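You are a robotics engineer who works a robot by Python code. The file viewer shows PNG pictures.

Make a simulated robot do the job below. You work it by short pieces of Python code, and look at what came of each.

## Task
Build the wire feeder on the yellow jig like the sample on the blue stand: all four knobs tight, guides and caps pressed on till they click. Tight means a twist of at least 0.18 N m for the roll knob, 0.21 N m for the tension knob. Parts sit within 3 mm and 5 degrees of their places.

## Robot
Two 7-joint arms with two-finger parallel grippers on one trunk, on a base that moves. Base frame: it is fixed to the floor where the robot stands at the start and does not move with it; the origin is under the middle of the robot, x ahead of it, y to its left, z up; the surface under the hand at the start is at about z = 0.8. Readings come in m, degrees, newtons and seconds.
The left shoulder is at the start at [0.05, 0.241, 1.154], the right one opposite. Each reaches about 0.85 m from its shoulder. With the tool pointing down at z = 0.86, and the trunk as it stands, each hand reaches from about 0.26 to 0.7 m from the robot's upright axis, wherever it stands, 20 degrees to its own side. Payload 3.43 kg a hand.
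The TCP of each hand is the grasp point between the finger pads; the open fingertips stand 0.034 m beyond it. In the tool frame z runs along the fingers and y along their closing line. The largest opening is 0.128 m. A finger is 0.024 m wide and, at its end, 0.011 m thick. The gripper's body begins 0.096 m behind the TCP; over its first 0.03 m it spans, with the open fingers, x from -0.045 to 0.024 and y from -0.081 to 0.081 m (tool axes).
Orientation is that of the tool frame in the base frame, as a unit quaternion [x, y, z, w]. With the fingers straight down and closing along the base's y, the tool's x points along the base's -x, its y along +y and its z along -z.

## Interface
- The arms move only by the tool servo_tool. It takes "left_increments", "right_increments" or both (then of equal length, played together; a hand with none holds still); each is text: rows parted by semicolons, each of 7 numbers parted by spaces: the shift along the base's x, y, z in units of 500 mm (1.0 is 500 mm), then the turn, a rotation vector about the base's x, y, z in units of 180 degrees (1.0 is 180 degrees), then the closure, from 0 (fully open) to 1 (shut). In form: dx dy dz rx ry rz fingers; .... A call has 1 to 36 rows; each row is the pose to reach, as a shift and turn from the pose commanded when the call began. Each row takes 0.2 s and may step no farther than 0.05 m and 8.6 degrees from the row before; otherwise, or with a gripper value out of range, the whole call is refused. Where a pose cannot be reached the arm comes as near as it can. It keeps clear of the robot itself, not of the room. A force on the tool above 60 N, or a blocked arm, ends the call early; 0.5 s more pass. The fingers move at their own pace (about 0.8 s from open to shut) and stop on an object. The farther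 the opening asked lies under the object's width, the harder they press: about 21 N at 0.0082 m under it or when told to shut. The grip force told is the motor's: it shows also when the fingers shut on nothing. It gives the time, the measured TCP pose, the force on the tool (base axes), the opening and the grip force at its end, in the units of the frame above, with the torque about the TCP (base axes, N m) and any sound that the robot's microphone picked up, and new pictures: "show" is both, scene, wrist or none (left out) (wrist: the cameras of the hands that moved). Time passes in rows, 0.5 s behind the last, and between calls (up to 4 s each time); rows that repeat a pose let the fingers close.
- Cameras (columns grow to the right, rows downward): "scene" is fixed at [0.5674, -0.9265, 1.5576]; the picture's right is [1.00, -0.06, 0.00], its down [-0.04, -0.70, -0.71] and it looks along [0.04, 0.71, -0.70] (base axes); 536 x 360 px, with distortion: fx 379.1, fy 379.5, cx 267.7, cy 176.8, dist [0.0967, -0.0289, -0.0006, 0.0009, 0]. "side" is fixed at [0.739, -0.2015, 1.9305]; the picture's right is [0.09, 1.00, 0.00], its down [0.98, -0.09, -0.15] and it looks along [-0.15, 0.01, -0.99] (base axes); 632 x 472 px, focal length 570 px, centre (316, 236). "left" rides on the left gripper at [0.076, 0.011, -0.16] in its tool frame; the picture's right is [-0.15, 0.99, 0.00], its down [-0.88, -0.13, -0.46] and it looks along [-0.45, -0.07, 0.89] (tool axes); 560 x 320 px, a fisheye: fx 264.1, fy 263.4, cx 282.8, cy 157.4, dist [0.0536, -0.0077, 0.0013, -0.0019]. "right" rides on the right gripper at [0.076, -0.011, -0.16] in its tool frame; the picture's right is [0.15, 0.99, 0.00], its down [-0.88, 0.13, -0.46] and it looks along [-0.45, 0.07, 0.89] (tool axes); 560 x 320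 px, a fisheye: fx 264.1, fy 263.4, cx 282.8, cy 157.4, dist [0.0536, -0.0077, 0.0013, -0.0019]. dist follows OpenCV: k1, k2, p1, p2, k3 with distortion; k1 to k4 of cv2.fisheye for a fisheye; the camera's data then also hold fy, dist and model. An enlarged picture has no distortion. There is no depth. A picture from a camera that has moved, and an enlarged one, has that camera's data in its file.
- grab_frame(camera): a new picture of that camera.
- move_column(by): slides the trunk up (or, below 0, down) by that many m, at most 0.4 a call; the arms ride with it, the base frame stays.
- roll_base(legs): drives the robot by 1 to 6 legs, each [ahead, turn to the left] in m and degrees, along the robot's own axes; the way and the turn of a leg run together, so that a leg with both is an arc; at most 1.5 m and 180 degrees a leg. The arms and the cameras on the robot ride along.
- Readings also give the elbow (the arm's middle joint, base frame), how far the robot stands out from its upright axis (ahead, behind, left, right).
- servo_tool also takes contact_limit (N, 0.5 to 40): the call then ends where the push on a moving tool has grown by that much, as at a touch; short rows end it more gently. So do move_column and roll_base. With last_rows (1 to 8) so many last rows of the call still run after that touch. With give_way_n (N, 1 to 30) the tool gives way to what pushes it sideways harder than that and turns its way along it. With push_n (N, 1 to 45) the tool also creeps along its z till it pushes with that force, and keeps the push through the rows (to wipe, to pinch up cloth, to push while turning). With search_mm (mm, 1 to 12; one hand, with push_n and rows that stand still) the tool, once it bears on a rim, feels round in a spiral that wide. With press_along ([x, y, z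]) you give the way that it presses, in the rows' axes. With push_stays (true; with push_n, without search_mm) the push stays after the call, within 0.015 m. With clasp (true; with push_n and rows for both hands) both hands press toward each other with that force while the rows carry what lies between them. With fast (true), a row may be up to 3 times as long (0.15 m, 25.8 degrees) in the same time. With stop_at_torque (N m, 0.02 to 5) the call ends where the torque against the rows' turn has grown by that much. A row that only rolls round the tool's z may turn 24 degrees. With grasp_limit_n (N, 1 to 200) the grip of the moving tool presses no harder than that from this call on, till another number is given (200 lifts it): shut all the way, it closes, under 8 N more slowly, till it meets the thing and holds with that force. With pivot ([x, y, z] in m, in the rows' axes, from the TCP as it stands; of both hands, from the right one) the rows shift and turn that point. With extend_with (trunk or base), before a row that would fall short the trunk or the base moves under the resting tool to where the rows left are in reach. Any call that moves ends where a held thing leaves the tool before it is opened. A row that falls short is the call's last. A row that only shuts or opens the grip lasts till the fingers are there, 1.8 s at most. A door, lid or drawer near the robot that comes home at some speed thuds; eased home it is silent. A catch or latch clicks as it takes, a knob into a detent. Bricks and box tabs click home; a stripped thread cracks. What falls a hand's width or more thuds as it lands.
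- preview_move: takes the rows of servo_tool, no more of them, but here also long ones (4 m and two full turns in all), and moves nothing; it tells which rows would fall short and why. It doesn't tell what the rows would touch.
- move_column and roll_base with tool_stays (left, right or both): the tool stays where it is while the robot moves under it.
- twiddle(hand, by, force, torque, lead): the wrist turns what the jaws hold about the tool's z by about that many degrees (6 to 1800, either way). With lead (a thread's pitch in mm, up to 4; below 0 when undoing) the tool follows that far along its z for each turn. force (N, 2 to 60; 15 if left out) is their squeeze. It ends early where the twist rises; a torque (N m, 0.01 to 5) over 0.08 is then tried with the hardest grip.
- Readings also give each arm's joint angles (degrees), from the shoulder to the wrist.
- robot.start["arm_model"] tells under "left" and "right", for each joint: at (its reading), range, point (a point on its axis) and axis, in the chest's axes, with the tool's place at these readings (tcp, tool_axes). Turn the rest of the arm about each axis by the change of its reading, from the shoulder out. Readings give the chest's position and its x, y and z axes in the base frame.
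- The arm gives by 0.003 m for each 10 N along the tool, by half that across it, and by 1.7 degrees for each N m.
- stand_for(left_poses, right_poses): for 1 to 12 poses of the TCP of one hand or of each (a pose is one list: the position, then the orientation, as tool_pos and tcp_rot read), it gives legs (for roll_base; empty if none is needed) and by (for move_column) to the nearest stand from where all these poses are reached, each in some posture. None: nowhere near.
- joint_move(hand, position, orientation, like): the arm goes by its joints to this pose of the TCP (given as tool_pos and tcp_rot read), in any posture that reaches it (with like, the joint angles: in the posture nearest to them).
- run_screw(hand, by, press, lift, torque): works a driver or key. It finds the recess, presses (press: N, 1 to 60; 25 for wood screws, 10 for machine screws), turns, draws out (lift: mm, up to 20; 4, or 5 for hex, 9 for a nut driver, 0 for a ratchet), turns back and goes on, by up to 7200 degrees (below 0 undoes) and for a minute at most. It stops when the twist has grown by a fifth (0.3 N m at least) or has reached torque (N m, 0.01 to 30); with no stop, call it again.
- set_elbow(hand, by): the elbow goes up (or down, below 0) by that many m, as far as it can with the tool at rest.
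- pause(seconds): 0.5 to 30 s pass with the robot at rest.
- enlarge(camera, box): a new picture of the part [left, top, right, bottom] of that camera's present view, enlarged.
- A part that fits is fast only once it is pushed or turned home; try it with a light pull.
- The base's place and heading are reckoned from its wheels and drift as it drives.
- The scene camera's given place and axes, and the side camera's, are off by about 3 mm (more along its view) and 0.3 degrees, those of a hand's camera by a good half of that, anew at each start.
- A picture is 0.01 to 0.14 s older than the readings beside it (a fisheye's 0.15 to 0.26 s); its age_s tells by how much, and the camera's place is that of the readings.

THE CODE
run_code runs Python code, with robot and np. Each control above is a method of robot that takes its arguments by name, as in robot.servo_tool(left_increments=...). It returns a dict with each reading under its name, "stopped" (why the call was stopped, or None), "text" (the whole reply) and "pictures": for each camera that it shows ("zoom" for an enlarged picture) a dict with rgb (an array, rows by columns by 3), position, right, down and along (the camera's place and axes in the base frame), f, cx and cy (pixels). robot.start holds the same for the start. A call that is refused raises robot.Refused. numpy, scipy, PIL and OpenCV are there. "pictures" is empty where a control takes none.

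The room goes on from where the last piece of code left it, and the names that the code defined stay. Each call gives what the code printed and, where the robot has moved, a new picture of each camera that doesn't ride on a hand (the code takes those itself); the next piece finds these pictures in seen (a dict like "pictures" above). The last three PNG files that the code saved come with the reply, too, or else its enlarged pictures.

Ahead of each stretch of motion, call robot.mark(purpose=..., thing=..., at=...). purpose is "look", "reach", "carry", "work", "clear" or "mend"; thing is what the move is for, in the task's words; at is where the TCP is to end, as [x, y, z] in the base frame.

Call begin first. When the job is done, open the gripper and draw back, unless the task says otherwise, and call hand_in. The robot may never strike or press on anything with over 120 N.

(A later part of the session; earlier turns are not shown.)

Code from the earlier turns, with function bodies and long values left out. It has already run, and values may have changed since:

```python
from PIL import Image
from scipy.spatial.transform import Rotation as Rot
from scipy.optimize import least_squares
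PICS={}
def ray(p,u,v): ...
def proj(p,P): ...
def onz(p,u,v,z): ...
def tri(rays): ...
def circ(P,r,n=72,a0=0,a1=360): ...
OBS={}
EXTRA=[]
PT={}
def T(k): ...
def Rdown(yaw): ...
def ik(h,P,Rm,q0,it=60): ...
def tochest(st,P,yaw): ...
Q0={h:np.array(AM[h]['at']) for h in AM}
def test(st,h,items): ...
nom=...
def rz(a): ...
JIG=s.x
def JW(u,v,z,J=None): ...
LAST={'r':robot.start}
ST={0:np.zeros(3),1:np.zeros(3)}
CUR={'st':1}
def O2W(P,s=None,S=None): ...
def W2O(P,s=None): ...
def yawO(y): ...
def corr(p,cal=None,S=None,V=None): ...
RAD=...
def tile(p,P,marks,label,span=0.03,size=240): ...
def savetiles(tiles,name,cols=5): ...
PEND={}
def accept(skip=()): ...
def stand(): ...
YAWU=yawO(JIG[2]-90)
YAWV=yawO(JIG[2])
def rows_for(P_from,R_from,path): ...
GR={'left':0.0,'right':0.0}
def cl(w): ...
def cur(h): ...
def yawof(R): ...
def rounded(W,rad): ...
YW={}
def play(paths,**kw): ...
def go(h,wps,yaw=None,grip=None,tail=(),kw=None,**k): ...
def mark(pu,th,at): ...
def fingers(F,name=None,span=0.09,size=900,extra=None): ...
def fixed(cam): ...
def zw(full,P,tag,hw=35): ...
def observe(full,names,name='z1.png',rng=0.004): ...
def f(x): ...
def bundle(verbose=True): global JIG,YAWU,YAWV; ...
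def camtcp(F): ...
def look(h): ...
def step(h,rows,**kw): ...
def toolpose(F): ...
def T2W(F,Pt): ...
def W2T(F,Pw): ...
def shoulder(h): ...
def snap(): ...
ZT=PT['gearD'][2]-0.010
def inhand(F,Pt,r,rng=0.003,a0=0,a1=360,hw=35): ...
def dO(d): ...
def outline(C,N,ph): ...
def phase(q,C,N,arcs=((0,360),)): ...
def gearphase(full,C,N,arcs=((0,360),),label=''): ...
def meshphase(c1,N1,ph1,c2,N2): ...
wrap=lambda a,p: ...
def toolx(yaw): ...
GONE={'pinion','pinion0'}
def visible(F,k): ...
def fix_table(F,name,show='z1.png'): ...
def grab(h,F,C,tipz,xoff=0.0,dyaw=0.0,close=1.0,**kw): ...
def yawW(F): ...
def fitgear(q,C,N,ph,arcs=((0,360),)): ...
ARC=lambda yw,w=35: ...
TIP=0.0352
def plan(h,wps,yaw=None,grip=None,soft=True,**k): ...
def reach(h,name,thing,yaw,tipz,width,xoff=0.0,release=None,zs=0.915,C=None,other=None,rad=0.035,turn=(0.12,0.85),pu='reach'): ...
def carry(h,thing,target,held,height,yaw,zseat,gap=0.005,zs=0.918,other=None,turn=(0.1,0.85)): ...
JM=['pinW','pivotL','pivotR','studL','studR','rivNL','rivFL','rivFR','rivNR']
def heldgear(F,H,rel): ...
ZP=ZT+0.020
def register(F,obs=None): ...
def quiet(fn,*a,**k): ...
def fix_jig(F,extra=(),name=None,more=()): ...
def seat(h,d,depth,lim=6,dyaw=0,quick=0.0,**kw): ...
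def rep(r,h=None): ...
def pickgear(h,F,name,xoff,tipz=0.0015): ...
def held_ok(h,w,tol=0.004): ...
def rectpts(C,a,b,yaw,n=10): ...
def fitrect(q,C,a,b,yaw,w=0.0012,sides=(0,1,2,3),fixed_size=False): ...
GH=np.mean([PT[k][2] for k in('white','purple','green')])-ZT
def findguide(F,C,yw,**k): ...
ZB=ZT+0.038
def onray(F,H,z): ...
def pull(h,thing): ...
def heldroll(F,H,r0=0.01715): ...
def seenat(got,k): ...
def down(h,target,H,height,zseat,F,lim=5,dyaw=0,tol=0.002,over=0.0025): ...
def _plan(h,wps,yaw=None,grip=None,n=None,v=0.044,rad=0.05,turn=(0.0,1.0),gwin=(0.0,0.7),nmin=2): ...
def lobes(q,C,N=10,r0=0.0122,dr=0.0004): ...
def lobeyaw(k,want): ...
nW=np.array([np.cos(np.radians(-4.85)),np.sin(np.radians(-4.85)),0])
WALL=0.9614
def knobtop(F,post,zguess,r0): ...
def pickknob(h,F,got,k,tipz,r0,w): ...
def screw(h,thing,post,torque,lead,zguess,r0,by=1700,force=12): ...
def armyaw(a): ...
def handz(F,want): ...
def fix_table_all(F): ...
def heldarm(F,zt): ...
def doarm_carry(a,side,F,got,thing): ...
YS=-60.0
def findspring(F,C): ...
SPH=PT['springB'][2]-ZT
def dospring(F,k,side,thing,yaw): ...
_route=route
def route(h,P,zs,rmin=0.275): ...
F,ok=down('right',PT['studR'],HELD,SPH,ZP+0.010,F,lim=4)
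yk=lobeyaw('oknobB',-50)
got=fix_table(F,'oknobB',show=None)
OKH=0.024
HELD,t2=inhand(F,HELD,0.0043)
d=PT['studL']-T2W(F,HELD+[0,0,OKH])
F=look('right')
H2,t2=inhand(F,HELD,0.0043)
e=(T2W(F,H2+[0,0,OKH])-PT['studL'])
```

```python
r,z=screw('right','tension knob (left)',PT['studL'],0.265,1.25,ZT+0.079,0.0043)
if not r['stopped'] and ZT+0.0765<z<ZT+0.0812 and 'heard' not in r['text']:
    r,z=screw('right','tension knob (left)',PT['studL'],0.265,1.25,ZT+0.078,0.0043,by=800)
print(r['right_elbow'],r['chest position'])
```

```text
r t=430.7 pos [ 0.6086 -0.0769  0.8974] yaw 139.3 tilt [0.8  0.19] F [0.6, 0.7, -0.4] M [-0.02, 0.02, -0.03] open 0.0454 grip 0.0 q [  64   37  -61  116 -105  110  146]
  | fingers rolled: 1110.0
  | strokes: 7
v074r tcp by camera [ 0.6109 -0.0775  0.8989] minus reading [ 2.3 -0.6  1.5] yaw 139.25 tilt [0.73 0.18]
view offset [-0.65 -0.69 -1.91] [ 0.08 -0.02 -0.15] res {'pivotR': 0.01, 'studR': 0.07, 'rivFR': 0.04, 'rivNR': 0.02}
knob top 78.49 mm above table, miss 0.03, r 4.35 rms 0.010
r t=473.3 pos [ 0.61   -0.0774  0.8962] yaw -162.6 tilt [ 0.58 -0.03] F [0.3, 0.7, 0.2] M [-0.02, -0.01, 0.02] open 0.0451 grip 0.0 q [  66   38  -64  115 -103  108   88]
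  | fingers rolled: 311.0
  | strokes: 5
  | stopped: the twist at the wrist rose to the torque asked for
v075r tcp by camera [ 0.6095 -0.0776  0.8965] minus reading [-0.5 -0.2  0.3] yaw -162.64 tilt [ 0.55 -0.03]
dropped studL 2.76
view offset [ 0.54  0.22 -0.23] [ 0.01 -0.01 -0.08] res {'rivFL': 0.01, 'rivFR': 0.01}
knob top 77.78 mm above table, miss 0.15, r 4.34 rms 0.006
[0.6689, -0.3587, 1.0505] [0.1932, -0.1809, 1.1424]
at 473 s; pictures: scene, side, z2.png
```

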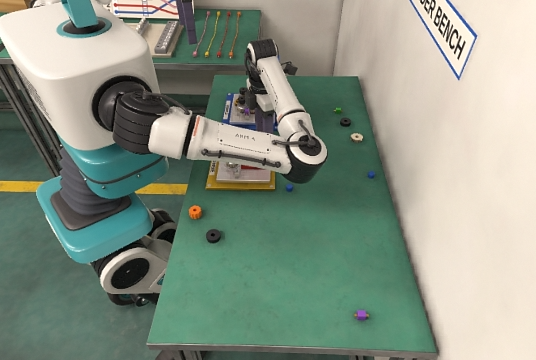

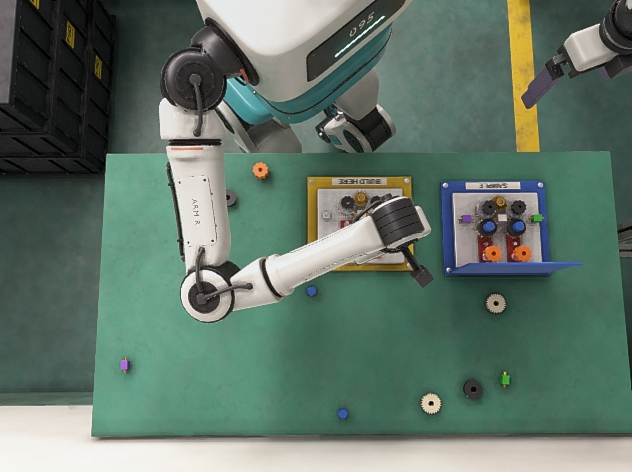

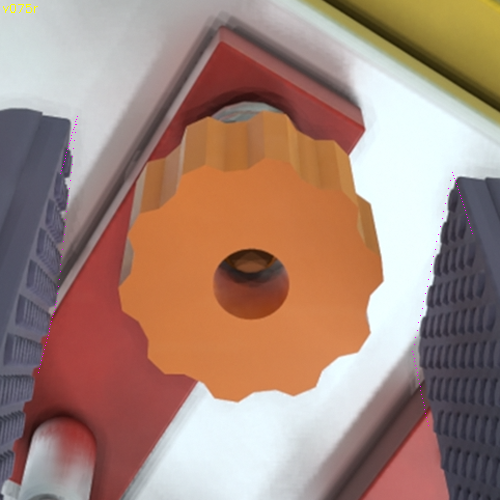

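```python
JM.remove('studL')
mark('clear','tension knob (left)',cur('right')[0]+[0,0,0.035])
p=zw(fixed('scene'),PT['purple'],'g',25); C,a,b,yw,rms=fitrect(corr(p),PT['purple'],0.016,0.013,-3.5); print('purple',(C-PT['purple'])*1e3,yw)
YW['right']=-100
r=reach('right','purple','purple guide',yawO(-183.6),0.008,0.028,zs=0.93,rad=0.025)
F=look('right'); got=fix_table_all(F); Cg,yw,t=findguide(F,PT['purple'],-3.6); Image.fromarray(t).save('z1.png')
```

```text
purple [ 0.5882 -0.0402  0.    ] -3.341469937594987
r t=477.7 pos [ 0.7724 -0.58    0.8435] yaw 175.9 tilt [-0.11  0.  ] F [0.1, 0.7, 0.2] M [-0.03, -0.01, 0.02] open 0.0281 grip 0.0 q [ 67 107 -87  88 -82  72  19]
v076r tcp by camera [ 0.773  -0.5803  0.8431] minus reading [ 0.6 -0.3 -0.4] yaw 175.72 tilt [-0.23  0.03]
guide d [0.74 0.59 0.  ] 15.32 x 13.43 yaw -3.5 rms 0.013 in tool [ 0.16  0.34 27.75]
at 478 s; pictures: scene, side, z1.png
```

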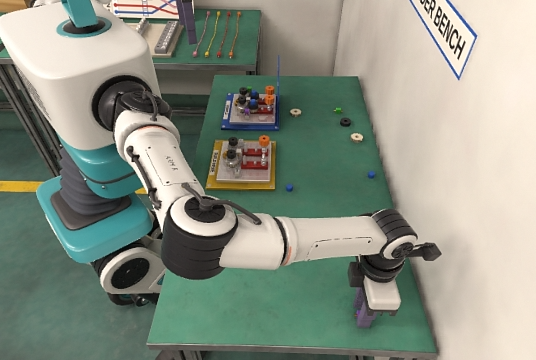

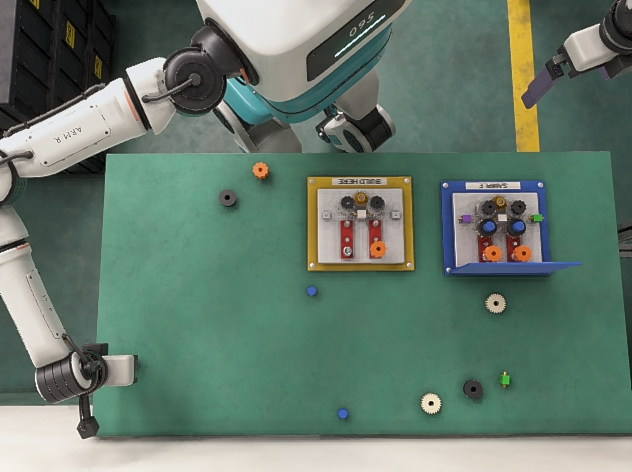

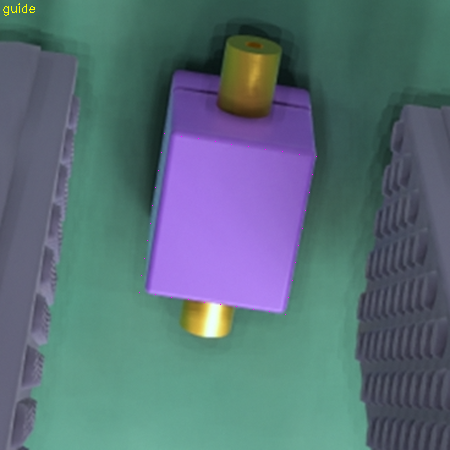

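```python
def heldguide(F,zt):
    C=T2W(F,[0,0,zt]); p=zw(F,C,'guide',40); q=corr(p); yw=yawW(F)
    # far top edge (outline), then near top edge
    C1,_,_,_,r1=fitrect(q,C,0.016,0.009,yw,w=0.002,sides=(2,),fixed_size=True); C2,_,_,_,r2=fitrect(q,C,0.016,0.009,yw,w=0.002,sides=(3,),fixed_size=True)
    x1,x2=W2T(F,C1)[0],W2T(F,C2)[0]; print('guide x by far edge %.2f, by near edge %.2f'%(x1*1e3,x2*1e3))
    H=np.array([(x1+x2)/2,0,zt]); C=T2W(F,H)
    return H,tile(p,C,proj(q,rectpts(C,0.016,0.013,yw)),'guide',span=0.04,size=600)
HELD=grab('right',F,Cg,0.006); GONE.add('purple'); held_ok('right',0.012)
F=look('right'); zt=handz(F,ZT+0.006+TIP)-PT['purple'][2]; HELD,t=heldguide(F,zt)
r=carry('right','purple guide',PT['pinP'],HELD,GH,YAWU,ZB,gap=0.004,zs=0.925,turn=(0.15,0.75)); held_ok('right',0.012)
F=look('right'); fix_jig(F); HELD,t2=heldguide(F,zt); savetiles([t,t2],'z1.png')
B=T2W(F,HELD+[0,0,GH]); d=PT['pinP']-B; dyaw=wrap(JIG[2]-90-yawW(F),180); print('to go',d*1e3,'turn',dyaw)
```

```text
last step [ 0.03 -0.33 -3.06]
r t=478.4 pos [ 0.7723 -0.5811  0.8398] yaw 175.3 tilt [-0.11  0.  ] F [0.4, 0.7, 0.3] M [0.03, 0.0, -0.01] open 0.0126 grip 21.1 q [ 67 107 -87  88 -82  71  20]
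v077r tcp by camera [ 0.7724 -0.5803  0.8394] minus reading [ 0.1  0.8 -0.4] yaw 175.24 tilt [-0.23  0.14]
hand z 0.8396 (readings 0.8396) from []
guide x by far edge -0.07, by near edge -0.63
r t=483.5 pos [ 0.5287 -0.1655  0.8855] yaw -95.7 tilt [-0.14  0.49] F [0.7, -0.6, 0.6] M [-0.02, 0.0, 0.0] open 0.0127 grip 21.1 q [ 71  53 -75 141 -98  98  37]
v078r tcp by camera [ 0.5277 -0.1656  0.8857] minus reading [-1.  -0.1  0.2] yaw -95.64 tilt [-0.05  0.39]
view offset [ 0.46  0.62 -0.33] [-0.03  0.02 -0.15] res {'pivotL': 0.09, 'pivotR': 0.04, 'studR': 0.06, 'rivFR': 0.02, 'rivNR': 0.02}
guide x by far edge 0.02, by near edge -0.01
to go [ 0.8212 -0.5433 -4.0258] turn -0.13948266289379774
at 484 s; pictures: scene, side, z1.png
```

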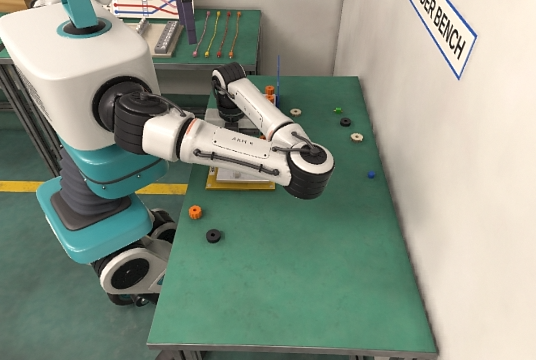

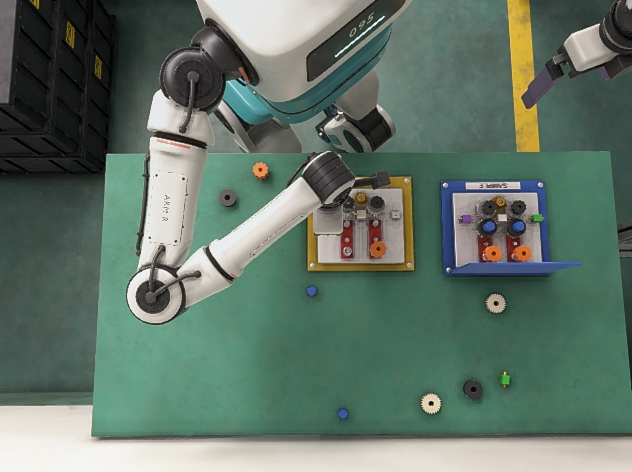

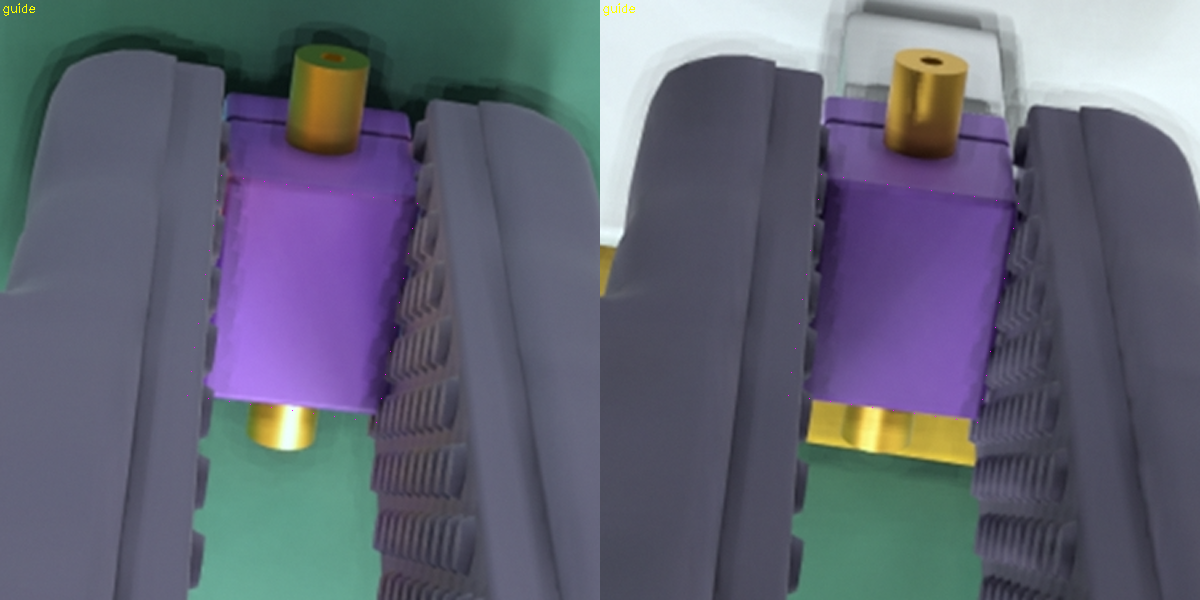

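```python
mark('work','purple guide',cur('right')[0]-[0,0,B[2]-ZB])
r=seat('right',dO(d),B[2]-ZB+0.003,lim=6); snapped='snap' in r['text']
F=look('right'); fix_jig(F); print('underside above block',(T2W(F,HELD+[0,0,GH])-[PT['pinP'][0],PT['pinP'][1],ZB])*1e3); H2,t=heldguide(F,zt); Image.fromarray(t).save('z1.png')
if snapped: r=pull('right','purple guide')
```

```text
r t=485.1 pos [ 0.5296 -0.1661  0.8768] yaw -95.6 tilt [-0.07  0.25] F [-1.1, 0.0, 0.2] M [-0.1, 0.02, 0.04] open 0.0127 grip 20.8 q [  70   53  -76  141 -100   98   36]
  | heard: snap
  | stopped in row 4 (right hand): the force on the tool changed by as much as was asked; the commanded pose now lies on the row's line, as far along as the tool got
sank 8.7 of 10.8 mm
v079r tcp by camera [ 0.5284 -0.1664  0.8762] minus reading [-1.2 -0.3 -0.6] yaw -95.67 tilt [-0.04  0.12]
view offset [0.55 0.36 0.35] [ 0.01  0.04 -0.07] res {'pivotL': 0.06, 'pivotR': 0.03, 'studR': 0.02, 'rivFR': 0.03, 'rivNR': 0.03}
underside above block [-0.0188 -0.5026 -1.0347]
guide x by far edge -0.02, by near edge -0.05
r t=486.1 pos [ 0.5296 -0.1659  0.8768] yaw -95.4 tilt [-0.24  0.09] F [-0.9, 0.1, -0.5] M [-0.04, -0.04, 0.05] open 0.0127 grip 20.8 q [  70   53  -76  141 -100   98   36]
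  | stopped in row 3 (right hand): the force on the tool changed by as much as was asked; the commanded pose now lies on the row's line, as far along as the tool got
at 486 s; pictures: scene, side, z1.png
```

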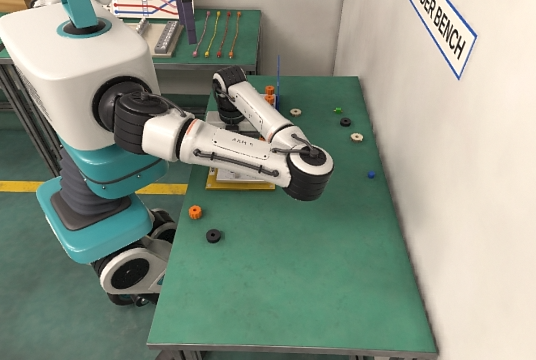

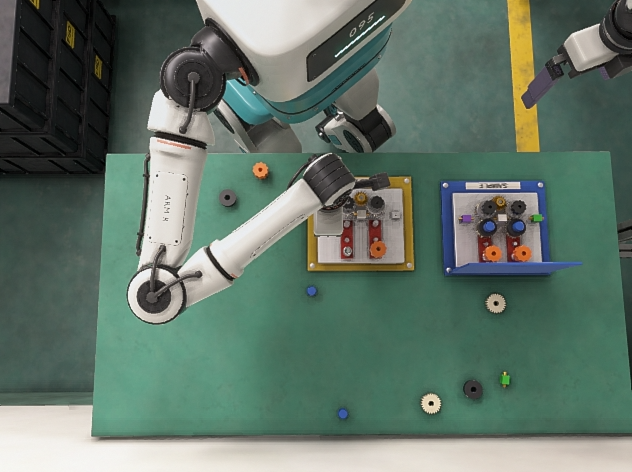

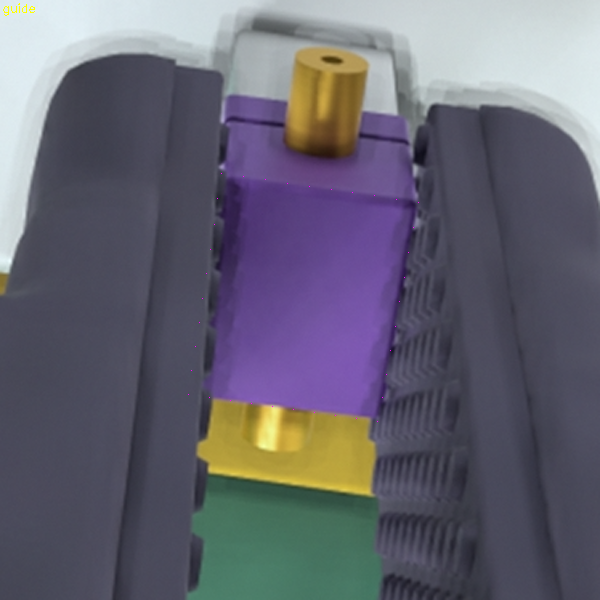

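```python
def Rtilt(yaw,tilt): return rz(yaw)@Rot.from_euler('y',-tilt,degrees=True).as_matrix()@Rdown(0)
print(Rtilt(0,15)[:,2])
stB=(0.196,-0.024,-30,1.143)
Q0['left']=np.array([100,40,-90,90,95,-90,40.])
test(stB,'left',[(k,T(k),y) for k,y in(('gearD',-5),('gearC',-5),('brollB',-5),('green',-11))]+[('idL',JW(0.018,0.028,0.89),-5),('idR',JW(0.018,-0.028,0.87),-5),('pinG',JW(0,0.068,0.885),-95),('pinG',JW(0,0.068,0.93),-95),('pinG',JW(0,0.068,0.885),85)])
for yw,tl_ in((-12,12),(-15,15),(-15,18)):
    for nm,P in(('capB',T('capB')),('idL',JW(0.018,0.028,0.89))):
        p,_=tochest(stB,P,0); q,e,pts=ik('left',p,rz(30)@Rtilt(yw,tl_),Q0['left']); print(nm,yw,tl_,round(e*1e3,1),np.round(q),np.linalg.norm(pts[5]-pts[1]).round(3))
test(stB,'right',[(k,T(k),y) for k,y in(('brollA',-185),('capA',-185),('oknobA',-150))]+[('idR',JW(0.018,-0.028,0.89),-185),('studR',JW(0.072,-0.028,0.9),-100)])
def endpose(legs,s):
    x,y,h=s[0],s[1],np.radians(s[2])
    for a,t in legs:
        t=np.radians(t); c=a*(np.sinc(t/2/np.pi)); x+=c*np.cos(h+t/2); y+=c*np.sin(h+t/2); h+=t; print(round(x,3),round(y,3),round(np.degrees(h),1))
s0=LAST['r']['robot x, y, heading']; Pw=O2W([s0[0],s0[1],0]); endpose([[-0.045,49],[0.192,0],[0.016,-114.9]],[Pw[0],Pw[1],s0[2]+np.degrees(ST[1][2])])
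```

```text
[ 0.2588  0.     -0.9659]
l gearD -5 err0.0 [ 79  83 -91 112  84 -79  55] sw0.373 elbow [ 0.1   0.55 -0.01] tcp [ 0.37  0.42 -0.31]
l gearC -5 err0.0 [ 83  39 -91  50  89 -82  37] sw0.569 elbow [ 0.3   0.42 -0.03] tcp [ 0.6   0.38 -0.31]
l brollB -5 err0.0 [ 83  54 -92  66  89 -81  37] sw0.534 elbow [ 0.25  0.48 -0.03] tcp [ 0.54  0.44 -0.31]
l green -11 err0.0 [ 82  64 -91  72  89 -81  27] sw0.516 elbow [ 0.2   0.51 -0.02] tcp [ 0.5   0.49 -0.31]
l idL -5 err0.0 [ 95  43 -99 129  89 -83 111] sw0.299 elbow [0.29 0.44 0.02] tcp [ 0.33  0.14 -0.25]
l idR -5 err0.0 [  92   31 -100  120   87  -82  113] sw0.342 elbow [0.32 0.39 0.01] tcp [ 0.35  0.09 -0.27]
l pinG -95 err0.0 [ 93  50 -99 137  87 -84  22] sw0.259 elbow [0.26 0.47 0.01] tcp [ 0.3   0.17 -0.26]
l pinG -95 err0.0 [102  50 -97 137  97 -86  21] sw0.259 elbow [0.26 0.47 0.04] tcp [ 0.3   0.17 -0.21]
l pinG 85 err127.3 [ 76  50 -80 137  83 -96 172] sw0.259 elbow [ 0.26  0.47 -0.05] tcp [ 0.3   0.17 -0.26]
capB -12 12 0.0 [ 82.  15. -89.  35.  79. -74.  40.] 0.594
idL -12 12 0.0 [  97.   39. -103.  137.   77.  -86.  116.] 0.262
capB -15 15 0.0 [ 82.  19. -89.  43.  76. -72.  42.] 0.582
idL -15 15 0.0 [  97.   39. -103.  139.   74.  -86.  117.] 0.251
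capB -15 18 0.0 [ 82.  22. -90.  49.  73. -70.  46.] 0.571
idL -15 18 0.0 [  98.   37. -105.  141.   70.  -88.  120.] 0.243
r brollA -185 err0.0 [ 86  41 -98 113 -97  81  48] sw0.369 elbow [ 0.3  -0.43 -0.02] tcp [ 0.4  -0.15 -0.31]
r capA -185 err0.0 [ 85  -8 -96  56 -91  83  39] sw0.558 elbow [ 0.35 -0.18 -0.03] tcp [ 0.5   0.08 -0.31]
r oknobA -150 err0.0 [  86   37 -101  127 -100   81   31] sw0.310 elbow [ 0.31 -0.41 -0.02] tcp [ 0.32 -0.11 -0.31]
r idR -185 err0.0 [ 95  -3 -98  93 -85  82  69] sw0.451 elbow [ 0.36 -0.21  0.02] tcp [ 0.35  0.09 -0.25]
r studR -100 err0.0 [ 95  -7 -97  78 -83  83 -26] sw0.501 elbow [ 0.35 -0.18  0.03] tcp [ 0.4   0.11 -0.24]
0.171 -0.225 84.9
0.188 -0.033 84.9
0.2 -0.027 -30.0
at 486 s; pictures: none, as the robot has not moved
```

```python
TILT={'right':0.0,'left':0.0}
def _plan(h,wps,yaw=None,grip=None,n=None,v=0.044,rad=0.05,turn=(0.0,1.0),gwin=(0.0,0.7),nmin=2):
    P0_,R0_=cur(h); pts=rounded([P0_]+list(wps),rad); s=np.r_[0,np.cumsum(np.linalg.norm(np.diff(pts,axis=0),axis=1))]; L=s[-1]
    y0=yawof(R0_); dy=0 if yaw is None else yaw-(y0+360*round((YW.get(h,-50)-y0)/360))
    tl=Rot.from_matrix(Rtilt(y0,TILT[h])@R0_.T).as_rotvec(); g0=GR[h]; g1=g0 if grip is None else grip
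    def make(n):
        t=np.arange(n)+0.5; sp=np.minimum(1,np.minimum((t+0.2)/4.5,(n-t+0.2)/5.5)); u=np.cumsum(sp)/sp.sum(); out=[]
        for a in u:
            P=np.array([np.interp(a*L,s,pts[:,i]) for i in range(3)]); b=np.clip((a-turn[0])/(turn[1]-turn[0]),0,1)
            g=np.clip((a-gwin[0])/max(gwin[1]-gwin[0],1e-6),0,1)
            out.append((P,rz(dy*b)@Rot.from_rotvec(tl*b).as_matrix()@R0_,g0+(g1-g0)*g))
        return out
    for m in ([n] if n else range(nmin,34)):
        path=make(m); Ps=np.array([P0_]+[p[0] for p in path]); Rs=[R0_]+[p[1] for p in path]
        if np.linalg.norm(np.diff(Ps,axis=0),axis=1).max()<=v and max(np.degrees(Rot.from_matrix(b@a.T).magnitude()) for a,b in zip(Rs,Rs[1:]))<=8.4: break
    return path
def tiltpose(C,Rm,low,xoff=0.003):
    P=np.array(C)-Rm@[xoff,0,0.030]; P[2]=low-(Rm@[0.012,0,TIP])[2]; return P
quiet(observe,fixed('side'),['capB'],None); print('still there:',list(PEND))
mark('clear','purple guide',cur('right')[0]+[0,0,0.05])
TILT['right']=10.0; YW['right']=-50
P=tiltpose(W2O(PT['capB']),Rtilt(YAWV,10),ZT+0.004)
Pc,Rc=cur('right'); GR['right']=cl(0.020)
path=[(Pc,Rc,GR['right'])]+plan('right',route('right',P,0.925),YAWV,cl(0.034),rad=0.03,gwin=(0.15,0.4),turn=(0.1,0.7))
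gap=min(WALL-max(O2W(Pp+Rr@np.array(c))@nW for c in([-0.045,0.025,-0.096],[-0.045,-0.025,-0.096],[-0.024,0.081,-0.096],[-0.024,-0.081,-0.096],[0.024,0.081,-0.096],[0.024,-0.081,-0.096])) for Pp,Rr,_ in path)
pv=robot.preview_move(right_increments=rows_for(*cur('right'),path)); print(len(path),pv['text'],'least gap to the wall',gap)
assert gap>0.012 and pv['text'].startswith('every row')
mark('reach','blue cap (right)',P); r=play({'right':path})
F=look('right'); got=fix_table(F,'capB',show='z1.png'); fingers(F,'z2.png',span=0.06,size=500)
```

```text
still there: ['capB']
26 every row is in reach least gap to the wall 0.019152106687644
r t=492.1 pos [ 0.9048 -0.1751  0.84  ] yaw -6.2 tilt [ 9.78 -0.87] F [0.7, 0.7, 0.8] M [0.0, 0.02, 0.0] open 0.0336 grip 0.0 q [  74   48  -76   68 -109   83 -119]
v080r tcp by camera [ 0.9061 -0.1752  0.8387] minus reading [ 1.3 -0.1 -1.3] yaw -6.39 tilt [ 9.98 -0.87]
capB d [0.35 0.18] r 7.76 rms 0.031 ct 67 ok
gearC d [-0.17 -1.39] r 5.40 rms 0.005 ct 161 ok
view offset [-1.18 -0.06  1.4 ] [ 0.05  0.   -0.15] res {'capB': 0.02, 'gearC': 0.02}
at 492 s; pictures: scene, side, z1.png, z2.png
```

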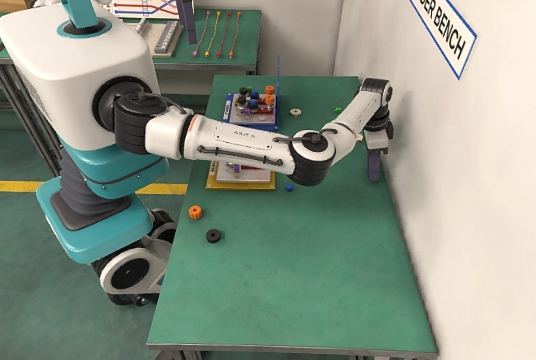

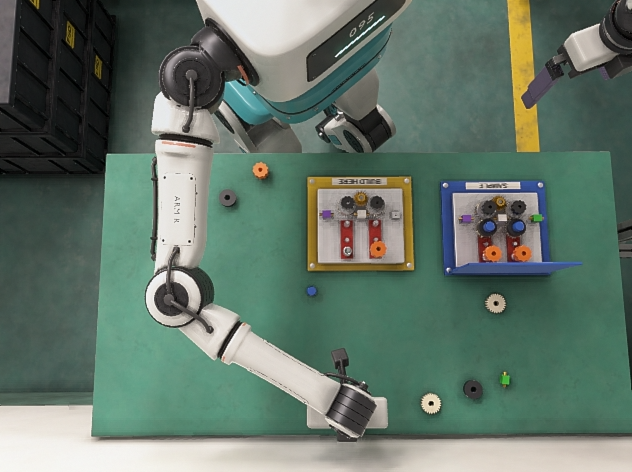

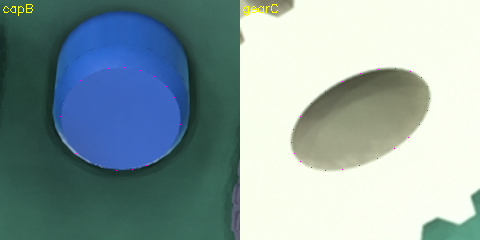

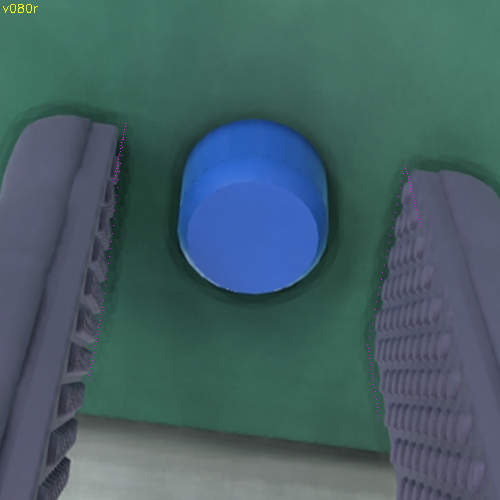

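```python
Pt,Rt=toolpose(F); d=tiltpose(seenat(got,'capB'),Rt,ZT+0.002)-Pt; print('last step',d*1e3); d=dO(d)
r=step('right',[(d[0],d[1],d[2],0,None),(d[0],d[1],d[2],0,1.0)]); GONE.add('capB'); held_ok('right',0.017)
F=look('right'); got=fix_table(F,'capB',show='z1.png')
CAPB_H=W2T(F,seenat(got,'capB')); CAPB_AX=np.array([0,0,-1.])@toolpose(F)[1]; print('cap top in tool',CAPB_H*1e3,CAPB_AX)
st=stand(); Pk=rz(st[2])@[0.33,-0.27,0]+[st[0],st[1],1.05]
mark('carry','blue cap (right)',Pk); Pc=cur('right')[0]
r=go('right',[[Pc[0]-0.01,Pc[1],0.90],Pk],20.0,rad=0.04,turn=(0.4,1.0),soft=False); held_ok('right',0.017)
print(r['right_elbow'],r['left_elbow'],r['stands out'],r['left_tool_pos'])
```

```text
last step [ 0.6221 -0.2016 -2.4862]
r t=493.0 pos [ 0.9064 -0.1746  0.8374] yaw -6.2 tilt [ 9.78 -0.87] F [-0.3, 0.3, -0.1] M [0.0, 0.04, 0.01] open 0.0169 grip 21.2 q [  74   48  -76   68 -109   83 -119]
v081r tcp by camera [ 0.9073 -0.1763  0.8371] minus reading [ 0.9 -1.7 -0.3] yaw -6.44 tilt [ 9.84 -0.85]
capB d [ 2.04 -0.61] r 7.87 rms 0.025 ct 70 ok
gearC d [1.57 0.16] r 5.46 rms 0.008 ct 160 ok
view offset [-1.39  0.77 -0.83] [ 0.03  0.02 -0.12] res {'capB': 0.02, 'gearC': 0.01}
cap top in tool [ 2.2069  0.0583 24.3971] [ 0.1718 -0.0049  0.9851]
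r t=496.3 pos [ 0.6189 -0.2141  1.0493] yaw 19.9 tilt [9.36 3.5 ] F [-0.3, 1.6, 0.0] M [0.0, -0.01, -0.02] open 0.0169 grip 21.0 q [ 97  67 -64 134 -75 110 -97]
[0.6427, -0.4994, 1.1706] [0.1307, 0.3421, 1.2311] [0.457, 0.28, 0.526, 0.584] [0.3991, 0.2373, 1.0806]
at 496 s; pictures: scene, side, z1.png
```

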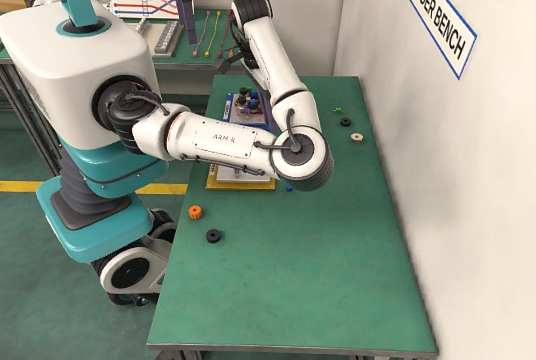

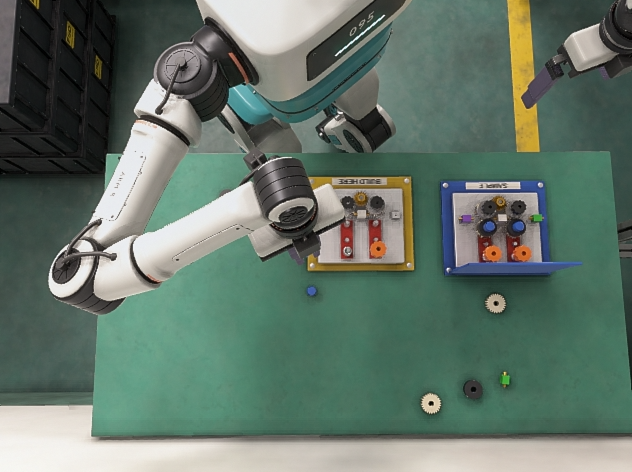

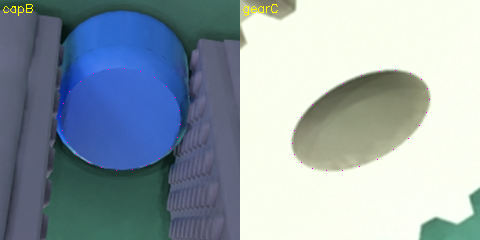

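```python
mark('reach','cream gear (right idler)',[0.726,0.153,0.836])
r=rep(robot.roll_base(legs=[[-0.045,49],[0.194,0],[0.014,-114.9]]))
print(r['robot x, y, heading'],r['chest position'],r['left_elbow'],r['right_elbow'])
CUR['st']=2; ST[2]=ST[1].copy()
Lf=look('left'); Rf=look('right'); Image.fromarray(np.vstack([Lf['rgb'],Rf['rgb']])).save('z1.png')
tl=[]
for full,nm in((Lf,['rivNL','rivFL','rivFR','rivNR','capA','studR','gearD','s_oknobR','s_bknobR','brollA']),(Rf,['brollA','oknobA','rivNR','rivFR','capA'])):
    for k in nm:
        p=zw(full,PT[k],k,hw=45)
        if p is not None: tl.append(tile(p,PT[k],proj(corr(p),circ(PT[k],RAD[k],60)),full['cam'][0]+' '+k,span=0.06))
savetiles(tl,'z2.png',5)
```

```text
l t=505.0 pos [ 0.6736 -0.0224  1.0816] yaw -48.9 tilt [ 0.21 -0.09] F [0.2, -0.4, 0.6] M [0.0, 0.02, -0.01] open 0.1279 grip 0.1 q [ 114   49  -87  106  111 -105   40]
r t=505.0 pos [ 0.3631 -0.4177  1.0505] yaw -43.7 tilt [ 7.26 -6.72] F [-0.4, 0.3, 0.4] M [-0.02, 0.01, 0.01] open 0.0169 grip 20.5 q [ 97  67 -64 134 -75 110 -97]
[0.2008, -0.0223, -28.6] [0.2046, -0.0217, 1.1432] [0.6461, 0.2646, 1.231] [0.1194, -0.567, 1.1701]
v082l tcp by camera [ 0.6727 -0.0235  1.0801] minus reading [-0.9 -1.1 -1.5] yaw -48.95 tilt [0.33 0.04]
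v083r tcp by camera [ 0.3633 -0.4188  1.05  ] minus reading [ 0.2 -1.1 -0.5] yaw -43.91 tilt [ 7.29 -6.75]
at 505 s; pictures: scene, side, z1.png, z2.png
```

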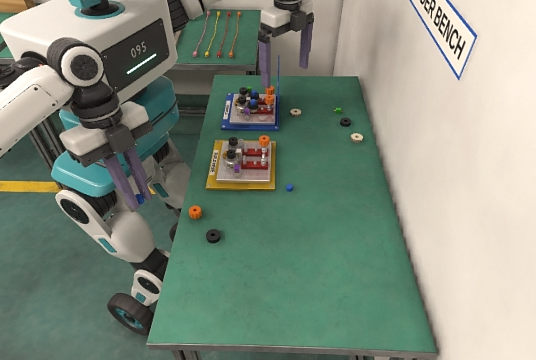

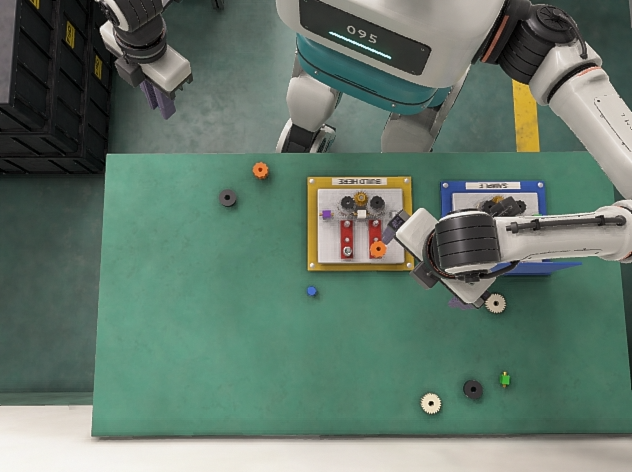

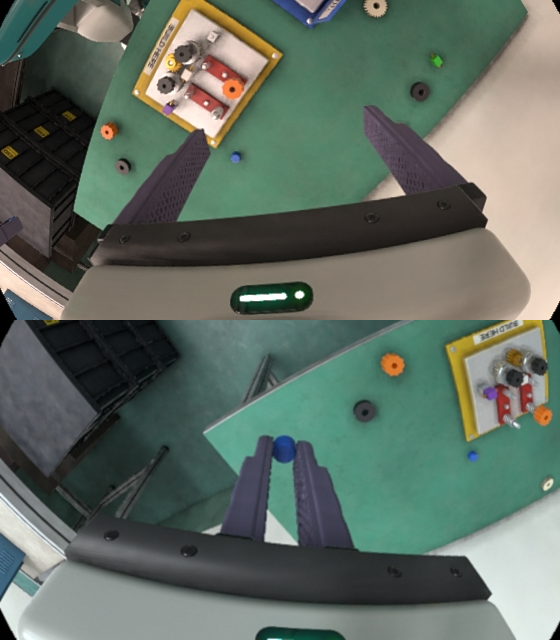

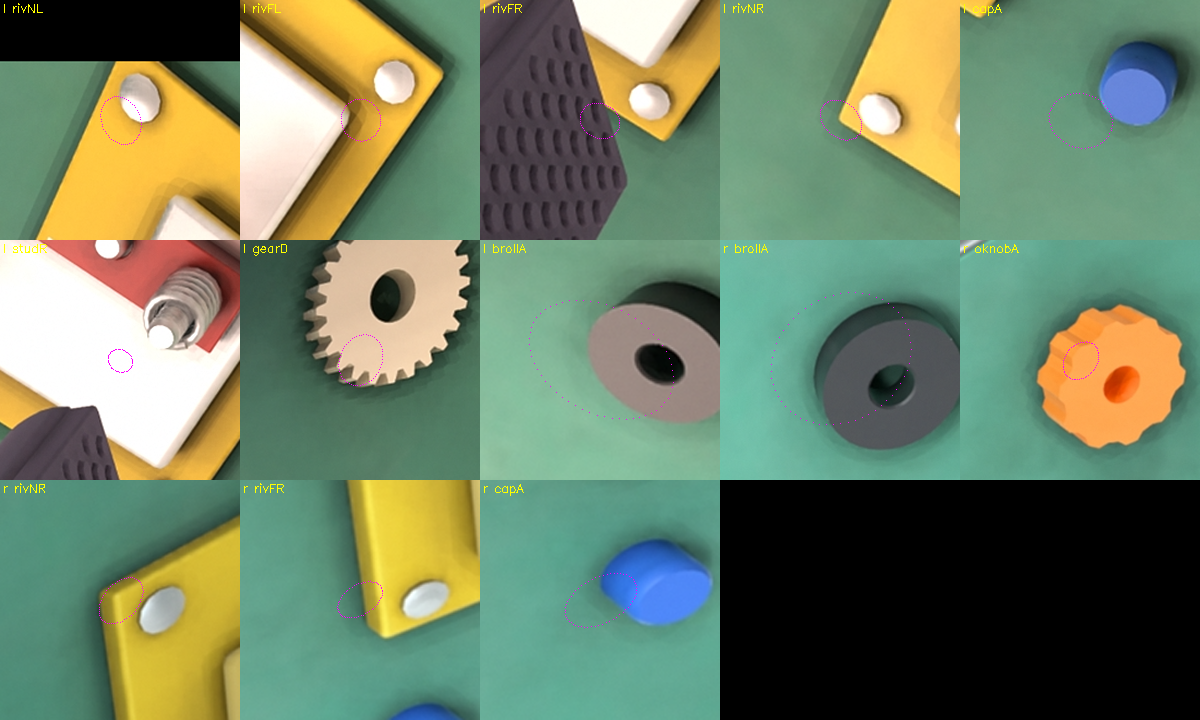

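```python
quiet(observe,Lf,['rivNL','rivFL','rivFR','rivNR'],None,rng=0.017); o=dict(PEND); print(list(o))
def f(x):
    S=dict(ST); S[2]=x; r=[]
    for k,(key,uv) in o.items(): r+=list((onz(corr(PICS[key],S=S),*uv,PT[k][2])-PT[k])[:2]*1e3)
    return np.array(r)
s=least_squares(f,ST[2],x_scale=1e-3,loss='soft_l1'); ST[2]=s.x; print(s.x,np.round(s.fun,2))
tl=[]
for full,nm in((Lf,['rivNL','rivFL','rivFR','rivNR','capA','studR','pivotR','pivotL','gearD','brollA','brollB','oknobA']),(Rf,['brollA','oknobA','rivNR','rivFR','capA','studR','gearC'])):
    tl+=observe(full,nm,None,rng=0.005); accept()
savetiles(tl,'z1.png',7)
s=bundle(); snap(); print('table',PT['gearD'][2]-0.010,ZT); st=stand(); print(O2W([st[0],st[1],0]),st[2]+np.degrees(ST[2][2]),O2W(shoulder('left')),O2W(shoulder('right')))
```

```text
['rivNL', 'rivFL', 'rivFR', 'rivNR']
[-0.0083 -0.0049 -0.0091] [ 0.13 -0.08 -0.1   0.01 -0.13  0.05  0.09  0.01]
rivFL d [-0.16  0.04] r 4.92 rms 0.014 ct 138 ok
rivFR d [0.01 0.06] r 4.92 rms 0.012 ct 114 ok
rivNR d [0.12 0.03] r 4.90 rms 0.016 ct 102 ok
capA d [-0.15  0.18] r 7.87 rms 0.029 ct 61 ok
studR d [-0.11  0.11] r 2.97 rms 0.013 ct 121 ok
pivotR d [-0.05  0.01] r 3.03 rms 0.009 ct 185 ok
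pivotL d [-0.22  0.09] r 3.02 rms 0.010 ct 158 ok
gearD d [-0.56 -0.26] r 5.41 rms 0.008 ct 191 ok
brollA d [ 0.1  -0.32] r 17.13 rms 0.005 ct 36 ok
brollB d [-0.52  0.16] r 17.14 rms 0.011 ct 18 ok
oknobA d [ 0.15 -0.11] r 4.26 rms 0.016 ct 109 ok
brollA d [1.06 0.77] r 17.19 rms 0.013 ct 23 ok
oknobA d [0.69 0.72] r 4.32 rms 0.006 ct 66 ok
rivNR d [0.49 1.44] r 4.95 rms 0.010 ct 99 ok
rivFR d [0.88 1.67] r 4.94 rms 0.010 ct 73 ok
capA d [1.17 2.06] r 7.82 rms 0.007 ct 28 ok
studR d [1.52 2.19] r 3.02 rms 0.011 ct 50 ok
gearC d [0.93 2.89] r 5.41 rms 0.008 ct 58 ok
left [-0.13  0.73 -2.42] [-0.266 -0.131 -0.154]
right [-1.12 -0.18  5.62] [ 0.178  0.05  -0.294]
stand 1 [-2.94  4.13] 1.14
stand 2 [-8.2  -5.35] -0.63
rms mm 0.217 worst [(('rivFR', 'v012r_rivFR'), [-1.46, -1.67]), (('rivFL', 'v012r_rivFL'), [-1.17, -0.85])]
jig [ 0.5327 -0.0939 -4.8128] gear top z 0.8086 motor z 0.8454 P-G 135.88 views {'v013l': [0.1, -0.3, 0.5], 'v082l': [0.1, 0.3, 0.2], 'v083r': [-0.1, -0.3, -0.3]}
table 0.7985983887113732 0.7988461762030976
[ 0.1973 -0.0233  0.    ] -29.479168809622436 [0.3594 0.1619 1.1432] [ 0.1222 -0.2577  1.1432]
at 505 s; pictures: z1.png
```

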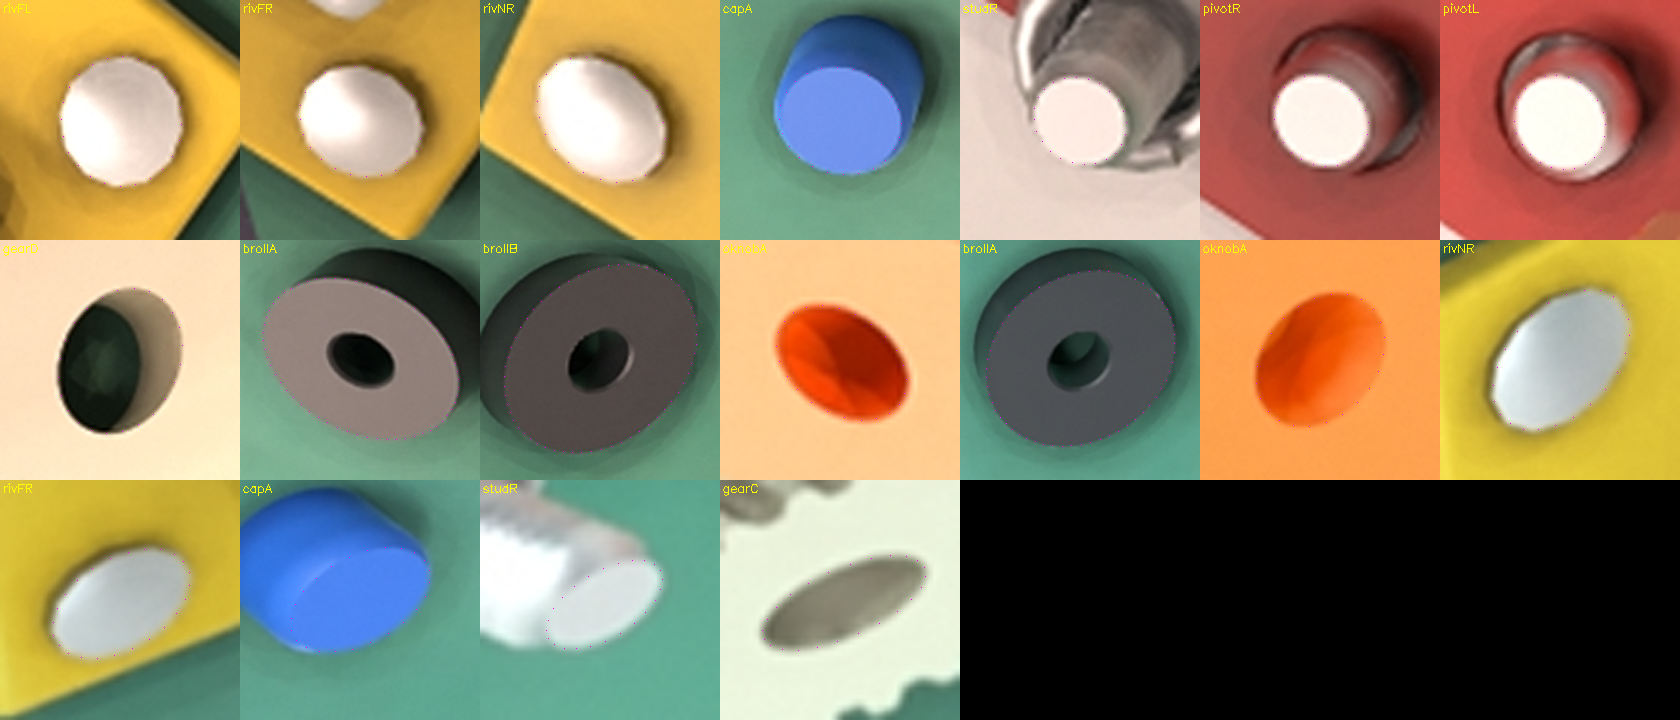

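```python
for k in OBS: OBS[k]=[o_ for o_ in OBS[k] if not o_[0].startswith('v012r')]
EXTRA[:]=[('gearD',[0,0,1],np.array([0,0,ZT+0.010]),0.0001)]
s=bundle(); snap()
for sd_,v in(('R',-0.028),('L',0.028)):
    k='axle'+sd_; PT[k]=JW(0.018,v,ZP+0.0395); RAD[k]=0.0023; OBS[k]=[]
tl=[]
for full in(Lf,fixed('side'),fixed('scene'),Rf):
    tl+=observe(full,['axleR','axleL'],None,rng=0.003); accept()
savetiles(tl,'z1.png',4)
for k in('axleR','axleL'):
    P,e=tri([ray(corr(PICS[a]),*b) for a,b in OBS[k]]); print(k,np.round((rz(-JIG[2])@(P-[JIG[0],JIG[1],0])-[0,0,ZT])*1e3,2),np.round(np.array(e)*1e3,2))
tl=[];DPH={}
for sd_ in 'RL':
    C0=JW(*nom['shaft'+sd_],ZT+0.040)
    for full,arcs in((Lf,((-50,60),)),(fixed('side'),((-60,50),))):
        p=zw(full,C0,'ph',40 if full is Lf else 25); q=corr(p); ph_,ql=phase(q,C0,24,arcs); print(sd_,full['cam'],ph_,ql); tl.append(tile(p,C0,proj(q,outline(C0,24,ph_)),sd_,span=0.05,size=500))
savetiles(tl,'z2.png',2)
```

```text
left [-0.35  0.71 -2.6 ] [-0.272 -0.096 -0.16 ]
right [-1.15 -0.47  5.73] [ 0.129  0.067 -0.29 ]
stand 1 [-3.03  4.53] 1.13
stand 2 [-8.32 -5.19] -0.625
rms mm 0.144 worst [(('s_capR', 'r0_sample'), [0.72, 0.49]), (('s_capR', 'sc_sample'), [-0.19, 0.67])]
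jig [ 0.5326 -0.0937 -4.8043] gear top z 0.8089 motor z 0.8457 P-G 135.83 views {'v013l': [0.0, -0.4, 0.4], 'v082l': [0.1, 0.2, 0.2], 'v083r': [-0.1, -0.2, -0.3]}
axleR d [ 0.28 -0.4 ] r 2.57 rms 0.021 ct 161 BAD
axleL d [-0.63 -0.81] r 2.59 rms 0.017 ct 152 BAD
axleR d [ 0.19 -0.27] r 2.55 rms 0.019 ct 66 ok
axleL d [-1.22 -0.2 ] r 2.53 rms 0.021 ct 43 ok
axleR d [0.13 0.41] r 2.53 rms 0.033 ct 65 ok
axleL d [-0.74 -0.18] r 2.43 rms 0.017 ct 17 ok
axleR d [0.91 0.23] r 2.43 rms 0.028 ct 21 ok
axleL d [0.02 0.08] r 2.46 rms 0.028 ct 11 ok
axleR [ 18.28 -28.31  60.2 ] [0.07 0.11 0.06]
axleL [17.24 27.43 60.11] [0.37 0.27 0.25]
R left 14.9 1.0887098979535663
R side 14.700000000000001 1.1636530435947294
L left 14.5 1.1414674461641072
L side 5.800000000000001 1.1913555194426315
at 505 s; pictures: z1.png, z2.png
```

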